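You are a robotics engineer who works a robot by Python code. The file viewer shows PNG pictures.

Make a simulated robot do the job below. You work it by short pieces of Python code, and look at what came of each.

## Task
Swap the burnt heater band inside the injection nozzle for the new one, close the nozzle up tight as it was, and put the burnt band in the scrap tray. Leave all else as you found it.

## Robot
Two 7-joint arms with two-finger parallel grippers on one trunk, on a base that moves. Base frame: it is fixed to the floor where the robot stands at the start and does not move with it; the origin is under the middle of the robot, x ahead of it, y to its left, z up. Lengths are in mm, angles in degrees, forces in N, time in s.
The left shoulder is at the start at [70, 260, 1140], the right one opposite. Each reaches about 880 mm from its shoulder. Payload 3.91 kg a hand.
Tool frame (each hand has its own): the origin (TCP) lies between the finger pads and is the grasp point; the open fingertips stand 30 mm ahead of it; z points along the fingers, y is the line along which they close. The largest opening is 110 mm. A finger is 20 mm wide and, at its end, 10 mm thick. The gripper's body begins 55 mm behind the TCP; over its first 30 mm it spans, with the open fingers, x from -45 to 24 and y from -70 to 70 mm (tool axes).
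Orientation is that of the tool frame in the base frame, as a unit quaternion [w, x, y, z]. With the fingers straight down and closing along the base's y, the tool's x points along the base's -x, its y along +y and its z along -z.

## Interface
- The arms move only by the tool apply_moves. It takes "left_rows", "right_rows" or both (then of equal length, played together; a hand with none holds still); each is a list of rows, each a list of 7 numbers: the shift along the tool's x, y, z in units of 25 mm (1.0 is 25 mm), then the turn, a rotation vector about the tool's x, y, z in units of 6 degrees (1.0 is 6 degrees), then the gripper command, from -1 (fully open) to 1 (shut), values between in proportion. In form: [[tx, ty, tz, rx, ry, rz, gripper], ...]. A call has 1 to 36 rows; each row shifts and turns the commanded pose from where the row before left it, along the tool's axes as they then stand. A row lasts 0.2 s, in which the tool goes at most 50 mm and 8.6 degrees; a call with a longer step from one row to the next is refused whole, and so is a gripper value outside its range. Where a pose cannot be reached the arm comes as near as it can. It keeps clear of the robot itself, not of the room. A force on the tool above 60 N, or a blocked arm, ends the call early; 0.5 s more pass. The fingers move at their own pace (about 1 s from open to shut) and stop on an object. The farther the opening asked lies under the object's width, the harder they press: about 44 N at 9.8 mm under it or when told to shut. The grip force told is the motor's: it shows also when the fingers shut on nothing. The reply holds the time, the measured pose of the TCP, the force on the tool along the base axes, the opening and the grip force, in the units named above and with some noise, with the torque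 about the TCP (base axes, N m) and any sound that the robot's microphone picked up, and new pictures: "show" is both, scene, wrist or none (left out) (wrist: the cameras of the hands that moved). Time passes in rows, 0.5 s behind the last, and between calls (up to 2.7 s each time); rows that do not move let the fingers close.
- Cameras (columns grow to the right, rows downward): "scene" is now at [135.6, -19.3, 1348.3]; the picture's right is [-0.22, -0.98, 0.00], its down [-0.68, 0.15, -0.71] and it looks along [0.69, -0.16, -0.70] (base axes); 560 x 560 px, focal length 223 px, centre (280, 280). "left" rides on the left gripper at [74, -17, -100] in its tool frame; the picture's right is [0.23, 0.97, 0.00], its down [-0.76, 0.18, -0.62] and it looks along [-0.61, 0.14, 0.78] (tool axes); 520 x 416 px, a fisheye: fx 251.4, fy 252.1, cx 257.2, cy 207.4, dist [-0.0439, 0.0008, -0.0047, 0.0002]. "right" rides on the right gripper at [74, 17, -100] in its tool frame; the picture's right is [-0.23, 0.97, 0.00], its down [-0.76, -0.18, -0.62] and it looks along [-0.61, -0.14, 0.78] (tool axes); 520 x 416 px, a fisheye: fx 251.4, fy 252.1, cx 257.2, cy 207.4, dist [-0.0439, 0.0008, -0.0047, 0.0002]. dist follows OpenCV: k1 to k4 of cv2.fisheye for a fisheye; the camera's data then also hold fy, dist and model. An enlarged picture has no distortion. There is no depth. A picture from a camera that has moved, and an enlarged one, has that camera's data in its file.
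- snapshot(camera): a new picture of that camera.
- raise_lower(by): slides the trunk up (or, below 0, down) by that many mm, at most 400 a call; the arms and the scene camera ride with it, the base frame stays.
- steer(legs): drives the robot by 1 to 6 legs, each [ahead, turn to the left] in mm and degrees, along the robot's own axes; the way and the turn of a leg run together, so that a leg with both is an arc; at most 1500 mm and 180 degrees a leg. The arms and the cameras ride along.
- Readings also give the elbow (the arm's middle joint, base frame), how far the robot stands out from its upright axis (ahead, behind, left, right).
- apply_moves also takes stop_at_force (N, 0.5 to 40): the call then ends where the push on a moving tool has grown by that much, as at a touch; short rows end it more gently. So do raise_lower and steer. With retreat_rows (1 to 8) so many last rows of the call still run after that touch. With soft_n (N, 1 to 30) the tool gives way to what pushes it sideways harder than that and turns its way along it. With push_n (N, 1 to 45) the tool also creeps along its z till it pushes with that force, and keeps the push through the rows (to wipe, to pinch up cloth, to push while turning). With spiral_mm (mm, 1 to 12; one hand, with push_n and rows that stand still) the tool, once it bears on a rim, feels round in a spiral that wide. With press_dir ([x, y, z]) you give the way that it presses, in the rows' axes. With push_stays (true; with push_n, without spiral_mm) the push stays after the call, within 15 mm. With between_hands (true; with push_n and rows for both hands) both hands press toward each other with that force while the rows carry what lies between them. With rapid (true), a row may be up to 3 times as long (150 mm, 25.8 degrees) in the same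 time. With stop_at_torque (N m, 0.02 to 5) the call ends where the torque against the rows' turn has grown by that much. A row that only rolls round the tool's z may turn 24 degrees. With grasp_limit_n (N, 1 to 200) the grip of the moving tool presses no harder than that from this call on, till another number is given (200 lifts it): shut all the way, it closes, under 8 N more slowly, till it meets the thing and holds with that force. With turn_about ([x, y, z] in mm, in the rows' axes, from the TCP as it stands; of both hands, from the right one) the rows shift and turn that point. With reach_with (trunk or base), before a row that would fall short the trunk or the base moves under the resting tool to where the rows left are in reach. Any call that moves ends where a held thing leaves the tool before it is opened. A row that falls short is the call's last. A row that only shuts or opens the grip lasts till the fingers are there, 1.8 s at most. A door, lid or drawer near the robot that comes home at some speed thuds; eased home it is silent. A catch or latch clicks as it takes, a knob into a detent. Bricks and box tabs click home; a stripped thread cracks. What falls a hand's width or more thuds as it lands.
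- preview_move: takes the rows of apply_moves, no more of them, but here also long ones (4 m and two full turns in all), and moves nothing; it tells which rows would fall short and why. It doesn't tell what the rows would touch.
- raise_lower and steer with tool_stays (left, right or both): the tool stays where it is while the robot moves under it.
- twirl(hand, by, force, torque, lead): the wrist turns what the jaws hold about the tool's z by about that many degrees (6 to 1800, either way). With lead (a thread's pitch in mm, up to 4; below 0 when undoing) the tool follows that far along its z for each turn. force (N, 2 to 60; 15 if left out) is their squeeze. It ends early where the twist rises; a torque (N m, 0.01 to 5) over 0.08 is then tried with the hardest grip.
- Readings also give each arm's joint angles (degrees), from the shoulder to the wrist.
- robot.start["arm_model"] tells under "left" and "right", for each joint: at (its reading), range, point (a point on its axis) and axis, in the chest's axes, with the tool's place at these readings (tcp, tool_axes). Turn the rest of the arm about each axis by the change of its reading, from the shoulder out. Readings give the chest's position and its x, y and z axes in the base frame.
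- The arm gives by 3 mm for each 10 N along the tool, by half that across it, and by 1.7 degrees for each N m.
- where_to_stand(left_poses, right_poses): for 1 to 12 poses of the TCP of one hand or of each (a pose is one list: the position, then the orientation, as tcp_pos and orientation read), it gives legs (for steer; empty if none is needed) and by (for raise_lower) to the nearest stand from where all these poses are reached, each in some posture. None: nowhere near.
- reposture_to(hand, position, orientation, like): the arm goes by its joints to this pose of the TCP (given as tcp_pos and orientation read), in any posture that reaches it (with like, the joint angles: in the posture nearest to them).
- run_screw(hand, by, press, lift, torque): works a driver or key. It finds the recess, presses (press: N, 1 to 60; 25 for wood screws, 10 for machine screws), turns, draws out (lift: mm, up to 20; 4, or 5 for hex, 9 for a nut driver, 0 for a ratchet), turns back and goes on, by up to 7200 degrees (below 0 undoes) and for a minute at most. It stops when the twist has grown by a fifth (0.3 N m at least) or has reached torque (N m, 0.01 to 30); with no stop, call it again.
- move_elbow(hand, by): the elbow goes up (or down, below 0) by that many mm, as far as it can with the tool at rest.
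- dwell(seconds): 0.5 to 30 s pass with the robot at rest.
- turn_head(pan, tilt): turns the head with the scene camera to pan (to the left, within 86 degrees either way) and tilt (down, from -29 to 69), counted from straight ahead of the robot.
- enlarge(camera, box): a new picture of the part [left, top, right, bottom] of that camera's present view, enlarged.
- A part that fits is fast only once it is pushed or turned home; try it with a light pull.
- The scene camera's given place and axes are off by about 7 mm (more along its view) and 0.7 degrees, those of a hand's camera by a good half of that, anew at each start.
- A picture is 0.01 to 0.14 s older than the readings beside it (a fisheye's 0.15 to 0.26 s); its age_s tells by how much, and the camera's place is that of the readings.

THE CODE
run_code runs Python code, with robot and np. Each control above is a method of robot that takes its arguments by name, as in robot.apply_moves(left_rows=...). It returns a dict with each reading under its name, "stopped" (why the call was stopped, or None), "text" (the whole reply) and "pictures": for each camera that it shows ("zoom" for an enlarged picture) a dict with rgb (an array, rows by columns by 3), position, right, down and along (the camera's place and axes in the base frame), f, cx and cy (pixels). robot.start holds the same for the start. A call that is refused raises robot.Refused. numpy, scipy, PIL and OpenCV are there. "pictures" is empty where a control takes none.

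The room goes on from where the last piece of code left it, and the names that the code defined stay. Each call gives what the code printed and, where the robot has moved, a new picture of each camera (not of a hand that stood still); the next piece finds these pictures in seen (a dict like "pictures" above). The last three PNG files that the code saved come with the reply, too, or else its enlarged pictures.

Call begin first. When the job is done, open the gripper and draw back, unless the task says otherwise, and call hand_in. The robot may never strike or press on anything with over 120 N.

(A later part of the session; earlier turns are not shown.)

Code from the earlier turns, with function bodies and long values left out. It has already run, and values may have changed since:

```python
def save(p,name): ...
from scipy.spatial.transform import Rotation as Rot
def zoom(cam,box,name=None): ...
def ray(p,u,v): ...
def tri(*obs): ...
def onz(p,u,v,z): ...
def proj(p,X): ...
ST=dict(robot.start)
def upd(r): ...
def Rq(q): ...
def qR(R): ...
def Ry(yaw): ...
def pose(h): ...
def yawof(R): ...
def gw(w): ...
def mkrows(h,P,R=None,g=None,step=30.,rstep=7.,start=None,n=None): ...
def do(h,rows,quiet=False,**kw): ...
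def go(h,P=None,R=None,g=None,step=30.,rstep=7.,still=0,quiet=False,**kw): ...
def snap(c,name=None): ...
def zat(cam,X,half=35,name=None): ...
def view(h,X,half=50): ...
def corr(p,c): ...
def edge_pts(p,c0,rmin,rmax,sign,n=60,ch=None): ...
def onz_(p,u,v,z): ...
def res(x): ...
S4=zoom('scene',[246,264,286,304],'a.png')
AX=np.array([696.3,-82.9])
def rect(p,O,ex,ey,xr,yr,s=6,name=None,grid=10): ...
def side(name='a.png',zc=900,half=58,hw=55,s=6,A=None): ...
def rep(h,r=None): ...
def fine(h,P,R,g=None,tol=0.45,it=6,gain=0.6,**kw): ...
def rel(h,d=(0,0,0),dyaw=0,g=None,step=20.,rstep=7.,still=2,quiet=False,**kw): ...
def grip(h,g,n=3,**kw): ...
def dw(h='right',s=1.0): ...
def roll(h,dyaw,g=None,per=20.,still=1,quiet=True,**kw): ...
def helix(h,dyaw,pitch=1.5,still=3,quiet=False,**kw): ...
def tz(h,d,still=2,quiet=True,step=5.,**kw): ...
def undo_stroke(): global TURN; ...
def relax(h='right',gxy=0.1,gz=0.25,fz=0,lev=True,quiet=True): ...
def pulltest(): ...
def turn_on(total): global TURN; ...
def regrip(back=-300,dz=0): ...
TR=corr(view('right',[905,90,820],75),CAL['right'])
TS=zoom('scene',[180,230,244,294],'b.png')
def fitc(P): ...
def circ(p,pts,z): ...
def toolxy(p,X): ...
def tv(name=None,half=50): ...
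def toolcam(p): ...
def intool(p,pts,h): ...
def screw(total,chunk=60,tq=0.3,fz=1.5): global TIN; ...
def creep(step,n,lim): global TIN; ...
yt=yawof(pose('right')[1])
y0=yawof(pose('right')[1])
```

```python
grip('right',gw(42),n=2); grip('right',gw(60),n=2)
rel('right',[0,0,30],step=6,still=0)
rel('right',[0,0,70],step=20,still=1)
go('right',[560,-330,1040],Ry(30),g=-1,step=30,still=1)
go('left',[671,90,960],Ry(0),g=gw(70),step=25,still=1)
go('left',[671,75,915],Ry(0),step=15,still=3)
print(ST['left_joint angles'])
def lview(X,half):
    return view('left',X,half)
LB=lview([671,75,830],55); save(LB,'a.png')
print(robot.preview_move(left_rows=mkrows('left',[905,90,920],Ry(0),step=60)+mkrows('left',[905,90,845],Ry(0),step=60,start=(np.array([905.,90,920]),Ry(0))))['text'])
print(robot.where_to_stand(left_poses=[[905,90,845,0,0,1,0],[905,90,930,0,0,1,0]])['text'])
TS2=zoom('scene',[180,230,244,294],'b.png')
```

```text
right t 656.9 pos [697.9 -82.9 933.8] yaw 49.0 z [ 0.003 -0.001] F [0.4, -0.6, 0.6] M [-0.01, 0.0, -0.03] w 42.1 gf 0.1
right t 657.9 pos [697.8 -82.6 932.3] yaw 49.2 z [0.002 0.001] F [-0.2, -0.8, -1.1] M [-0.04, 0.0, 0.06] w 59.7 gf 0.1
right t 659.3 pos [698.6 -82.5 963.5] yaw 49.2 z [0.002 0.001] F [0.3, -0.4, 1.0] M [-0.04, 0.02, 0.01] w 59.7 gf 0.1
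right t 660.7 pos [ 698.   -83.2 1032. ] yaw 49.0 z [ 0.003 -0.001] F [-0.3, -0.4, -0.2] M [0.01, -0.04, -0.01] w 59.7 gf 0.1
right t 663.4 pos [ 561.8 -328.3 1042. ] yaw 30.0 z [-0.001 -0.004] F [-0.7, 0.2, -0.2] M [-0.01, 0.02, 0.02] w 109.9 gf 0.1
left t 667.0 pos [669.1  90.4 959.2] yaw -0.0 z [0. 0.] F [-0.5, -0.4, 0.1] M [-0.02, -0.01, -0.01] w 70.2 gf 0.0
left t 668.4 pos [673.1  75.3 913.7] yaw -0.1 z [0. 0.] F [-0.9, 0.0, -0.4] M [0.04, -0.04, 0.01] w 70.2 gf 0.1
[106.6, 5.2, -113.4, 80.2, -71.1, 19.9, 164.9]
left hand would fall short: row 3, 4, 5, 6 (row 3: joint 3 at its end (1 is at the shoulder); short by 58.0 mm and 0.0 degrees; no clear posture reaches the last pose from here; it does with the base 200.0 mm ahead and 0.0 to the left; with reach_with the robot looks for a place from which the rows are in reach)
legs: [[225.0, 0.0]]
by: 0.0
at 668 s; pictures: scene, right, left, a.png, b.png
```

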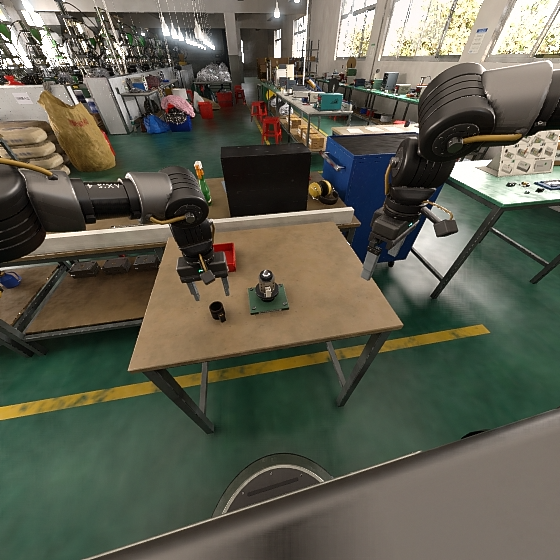

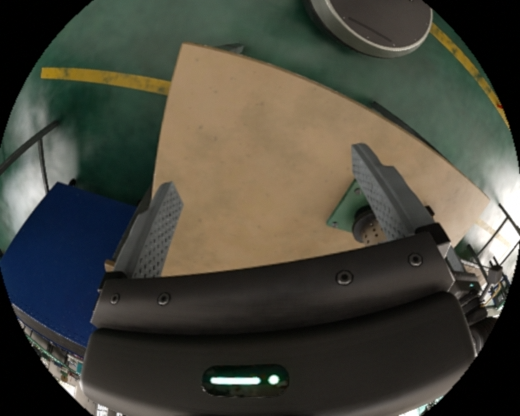

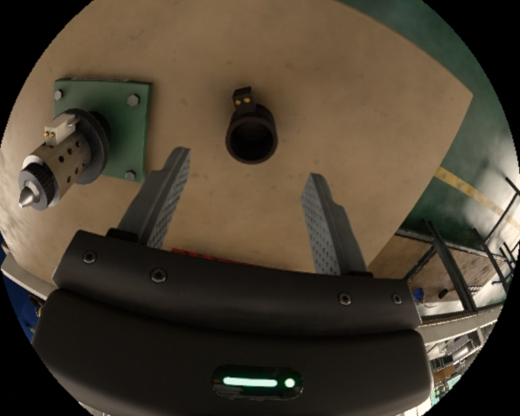

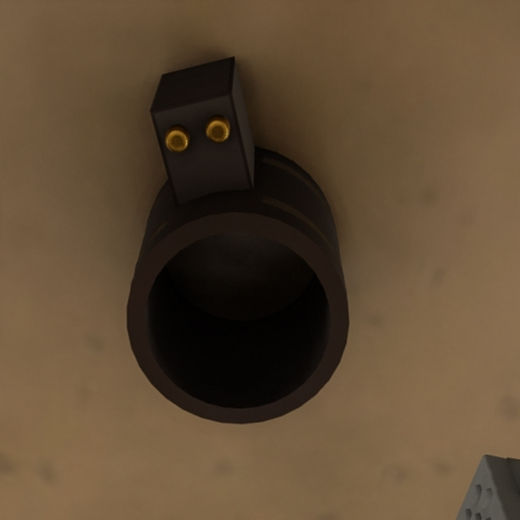

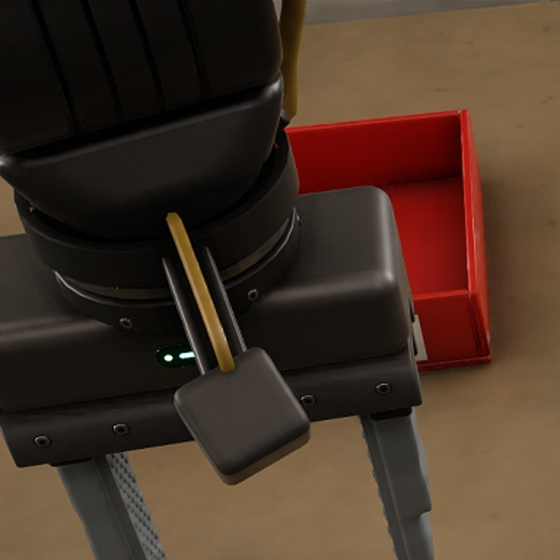

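```python
print('band',circ(LB,[(127,315),(349,315),(240,422),(240,212),(160,390),(317,390)],844.3-5.5), LB['tcp'][0])
print('tray front top',tri((TR,75,250),(TS,474,286)),'bottom',tri((TR,57,219),(TS,490,353)),tri((TR,323,170),(TS,71,404)))
zt=tri((TR,75,250),(TS,474,286))[0][2]
print('top corners',[onz(TS,*uv,zt) for uv in [(474,286),(466,104),(80,143)]],onz(TR,362,199,zt))
for pitch in (25,35,45):
    RT=Rot.from_euler('y',-pitch,degrees=True)*Ry(0)
    rows=mkrows('left',[671,75,930],RT,step=60,rstep=20)+mkrows('left',[905,90,930],RT,step=60,start=(np.array([671.,75,930]),RT))+mkrows('left',[905,90,838],RT,step=60,start=(np.array([905.,90,930]),RT))
    print(pitch,RT.as_matrix()[:,2].round(2),robot.preview_move(left_rows=rows)['text'])
```

```text
band [674.81564079  71.20034503  19.8667156 ] [673.1  75.3 913.7]
tray front top (array([852. ,   5.6, 842.9]), [0.5, 0.5]) bottom (array([853.1,   4.4, 805.8]), [0.3, 0.3]) (array([862.1, 172.2, 804.2]), [0.5, 0.5])
top corners [array([852.5,   6. , 842.9]), array([ 9.793e+02, -1.000e-01,  8.429e+02]), array([986.7, 165.4, 842.9])] [859.2 168.7 842.9]
25 [ 0.42  0.   -0.91] left hand would fall short: row 2, 6, 7, 8 (row 2: joint 5, 7 at its end (1 is at the shoulder); short by 6.0 mm and 8.0 degrees; another posture of the arm reaches the last pose; with reach_with the robot looks for a place from which the rows are in reach)
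35 [ 0.57  0.   -0.82] left hand would fall short: row 2, 3 (row 2: joint 5, 7 at its end (1 is at the shoulder); short by 9.0 mm and 18.0 degrees; another posture of the arm reaches the last pose; with reach_with the robot looks for a place from which the rows are in reach)
45 [ 0.71  0.   -0.71] left hand would fall short: row 2, 3, 4 (row 2: joint 5, 7 at its end (1 is at the shoulder); short by 5.0 mm and 13.0 degrees; another posture of the arm reaches the last pose; with reach_with the robot looks for a place from which the rows are in reach)
at 668 s; pictures: scene
```

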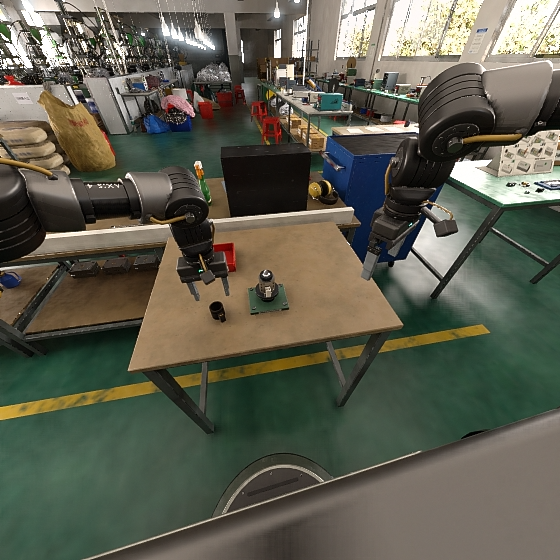

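```python
r=go('left',[672.5,74.5,845],Ry(0),step=5,still=3,stop_at_force=5)
grip('left',1,n=3,grasp_limit_n=18); dw('left')
if 36<ST['left_gripper_width']<42:
    rel('left',[0,0,15],step=4,still=2)
    rel('left',[0,0,85],step=15,still=2)
```

```text
left t 672.0 pos [672.5  73.7 847. ] yaw -0.1 z [0. 0.] F [-0.4, 0.0, -0.4] M [-0.01, 0.01, -0.02] w 70.2 gf 0.2
left t 674.6 pos [673.   73.9 847.4] yaw -0.1 z [-0.002  0.002] F [0.5, -0.4, -0.3] M [-0.04, 0.04, 0.02] w 38.8 gf 16.6
left t 675.6 pos [673.   73.9 847.4] yaw -0.1 z [-0.002  0.002] F [-0.2, -0.5, 0.3] M [-0.01, 0.0, -0.02] w 38.8 gf 17.1
left t 676.9 pos [673.   72.3 861.7] yaw -0.1 z [-0.002  0.002] F [-0.1, -0.2, -1.0] M [0.0, -0.03, 0.02] w 38.8 gf 16.5
left t 678.7 pos [673.3  73.5 946.3] yaw -0.1 z [-0.002  0.002] F [0.0, 0.0, -0.6] M [0.0, -0.02, 0.04] w 38.8 gf 17.3
at 679 s; pictures: scene, left
```

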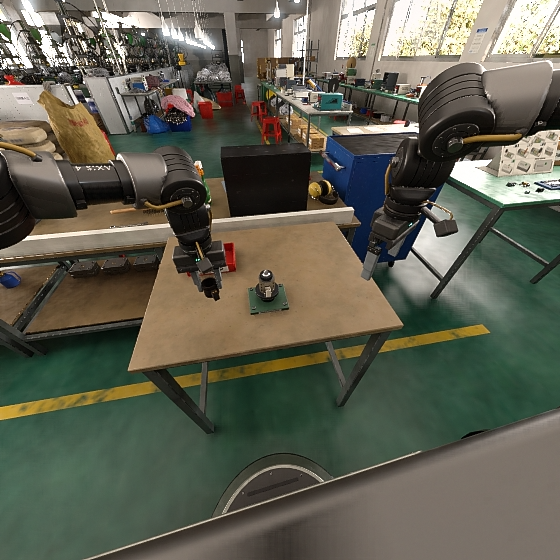

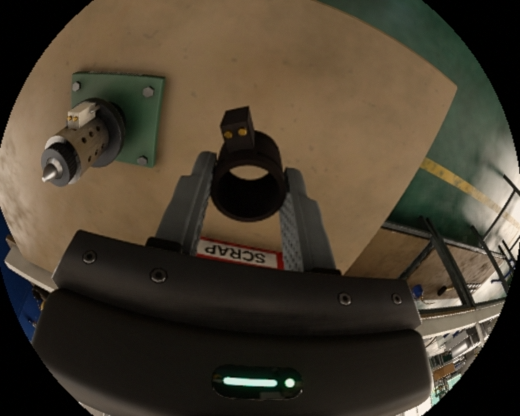

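```python
r=upd(robot.steer(legs=[[160,0]])); print(r['stopped'],r['robot x, y, heading']); rep('left',r)
rows=mkrows('left',[922,85,945],Ry(0))+mkrows('left',[922,85,846],Ry(0),start=(np.array([922.,85,945]),Ry(0)))
t=robot.preview_move(left_rows=rows)['text']; print(t)
if 'every row' in t: go('left',[922,85,945],Ry(0),step=15,still=2)
```

```text
None [261.7, 1.5, -0.1]
left t 680.7 pos [833.   74.  946.2] yaw -0.0 z [0.    0.002] F [-0.5, -0.3, -1.0] M [-0.02, -0.03, 0.01] w 38.8 gf 16.9
every row is in reach
left t 682.5 pos [922.   84.2 943.2] yaw -0.1 z [-0.002  0.002] F [-1.1, 0.7, -1.1] M [0.01, -0.04, -0.02] w 38.8 gf 17.1
at 683 s; pictures: scene, right, left
```

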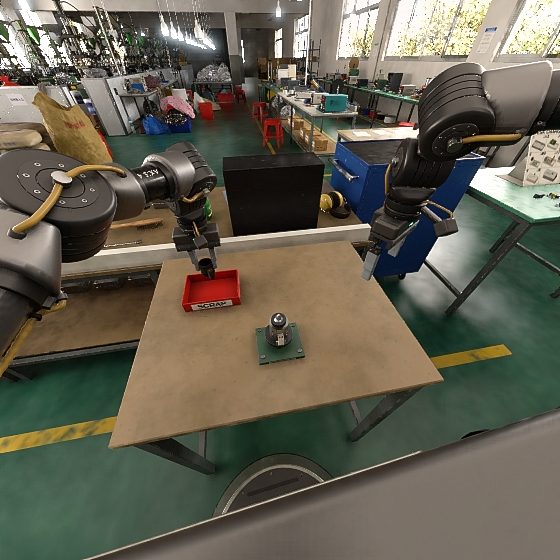

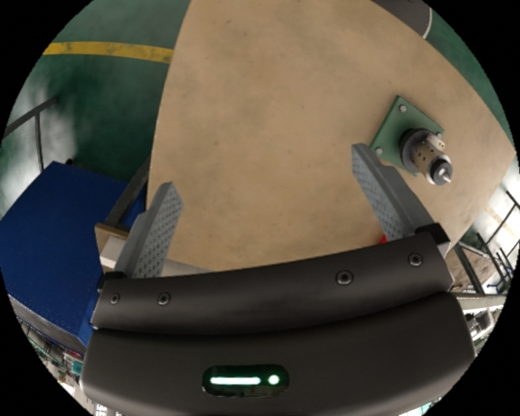

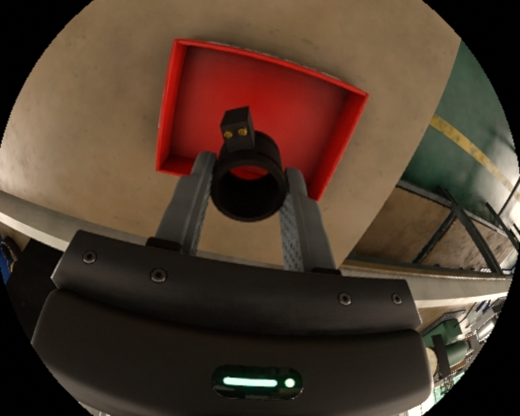

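```python
r=rel('left',[0,0,-78],step=6,still=2,stop_at_force=5)
if not r['stopped']:
    r=tz('left',-24,step=1.2,stop_at_force=3,quiet=False)
if r['stopped'] and pose('left')[0][2]<858:
    tz('left',-0.4)
    grip('left',gw(44),n=2); grip('left',gw(62),n=2)
    rel('left',[0,0,45],step=8,still=0)
    rel('left',[0,0,65],step=20,still=2)
```

```text
left t 686.2 pos [922.   84.7 865.7] yaw 0.0 z [-0.002  0.002] F [0.4, 0.6, -0.6] M [0.02, -0.03, 0.02] w 38.8 gf 16.9
left t 690.0 pos [923.4  84.7 850.7] yaw 0.0 z [-0.002  0.002] F [0.0, 0.2, 1.1] M [0.0, 0.02, -0.01] w 38.8 gf 17.2
   >> stopped in row 16 (left hand): the force on the tool changed by as much as was asked; the commanded pose now lies on the row's line, as far along as the tool got
left t 691.6 pos [923.8  84.3 850.2] yaw -0.1 z [-0.002  0.004] F [0.9, 0.2, -0.7] M [0.0, 0.02, 0.02] w 46.2 gf 0.2
left t 692.6 pos [922.8  85.6 850.2] yaw 0.0 z [-0.004  0.004] F [-0.1, -0.3, -0.6] M [0.02, 0.03, -0.01] w 62.2 gf 0.0
left t 694.2 pos [924.   84.7 896.4] yaw 0.0 z [-0.002  0.004] F [0.1, -0.3, -0.2] M [0.0, -0.01, 0.0] w 62.2 gf 0.3
left t 695.5 pos [922.4  87.3 959.2] yaw 0.0 z [-0.004  0.004] F [0.1, 0.2, -0.3] M [-0.01, -0.02, -0.04] w 62.2 gf 0.0
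at 696 s; pictures: scene, left
```

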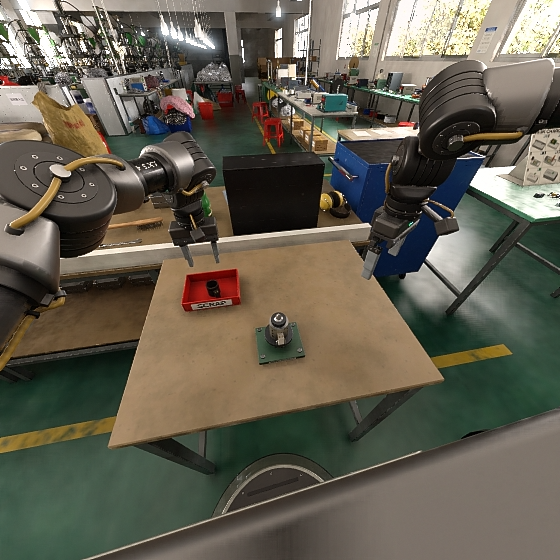

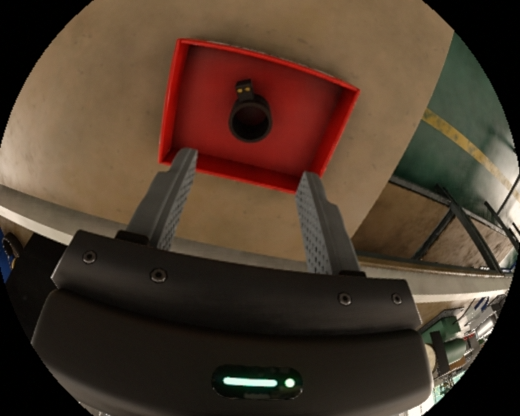

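```python
go('left',[800,190,1030],Ry(0),g=-1,step=25,still=1)
zat('scene',[*AX,880],26,'a.png')
r=upd(robot.steer(legs=[[-200,0]])); print(r['stopped'],r['robot x, y, heading']); rep('left',r); rep('right')
zoom('scene',[170,200,380,350],'b.png');
```

```text
left t 697.7 pos [ 798.7  189.6 1029. ] yaw -0.1 z [ 0.004 -0.002] F [0.1, 0.1, 0.0] M [0.02, -0.01, 0.03] w 109.9 gf 0.1
None [62.6, -0.5, -0.2]
left t 699.7 pos [ 596.8  187.  1031.2] yaw -0.2 z [ 0.004 -0.004] F [-0.2, -0.6, 0.3] M [0.03, -0.01, 0.0] w 109.9 gf 0.1
right t 699.7 pos [ 516.7 -331.  1043.2] yaw 29.8 z [-0.001 -0.004] F [-0.2, 0.3, -0.1] M [-0.04, -0.02, -0.05] w 109.9 gf 0.2
at 700 s; pictures: scene, right, left, a.png, b.png
```

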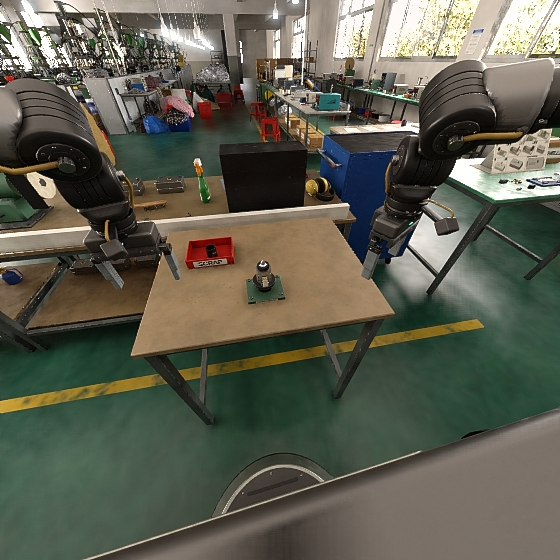

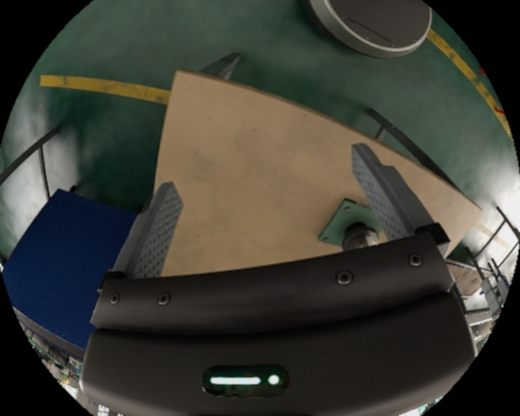

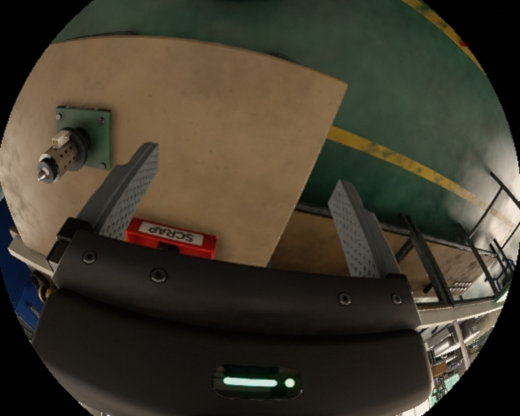

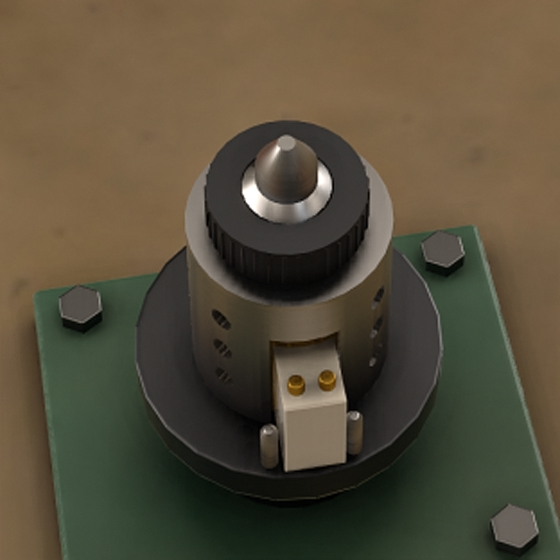

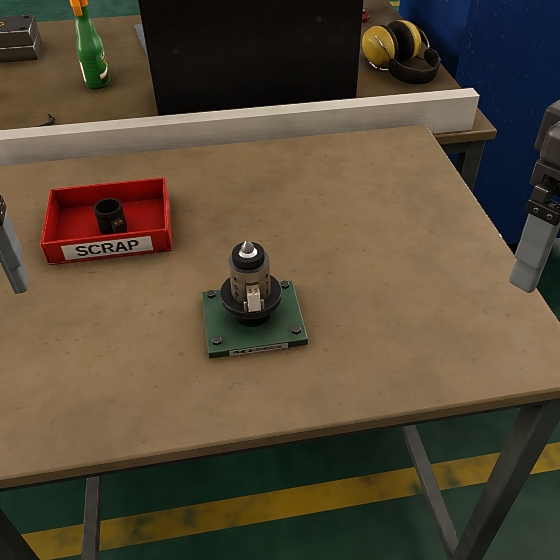

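Request:
hand_in()

```text
Handed in.
```

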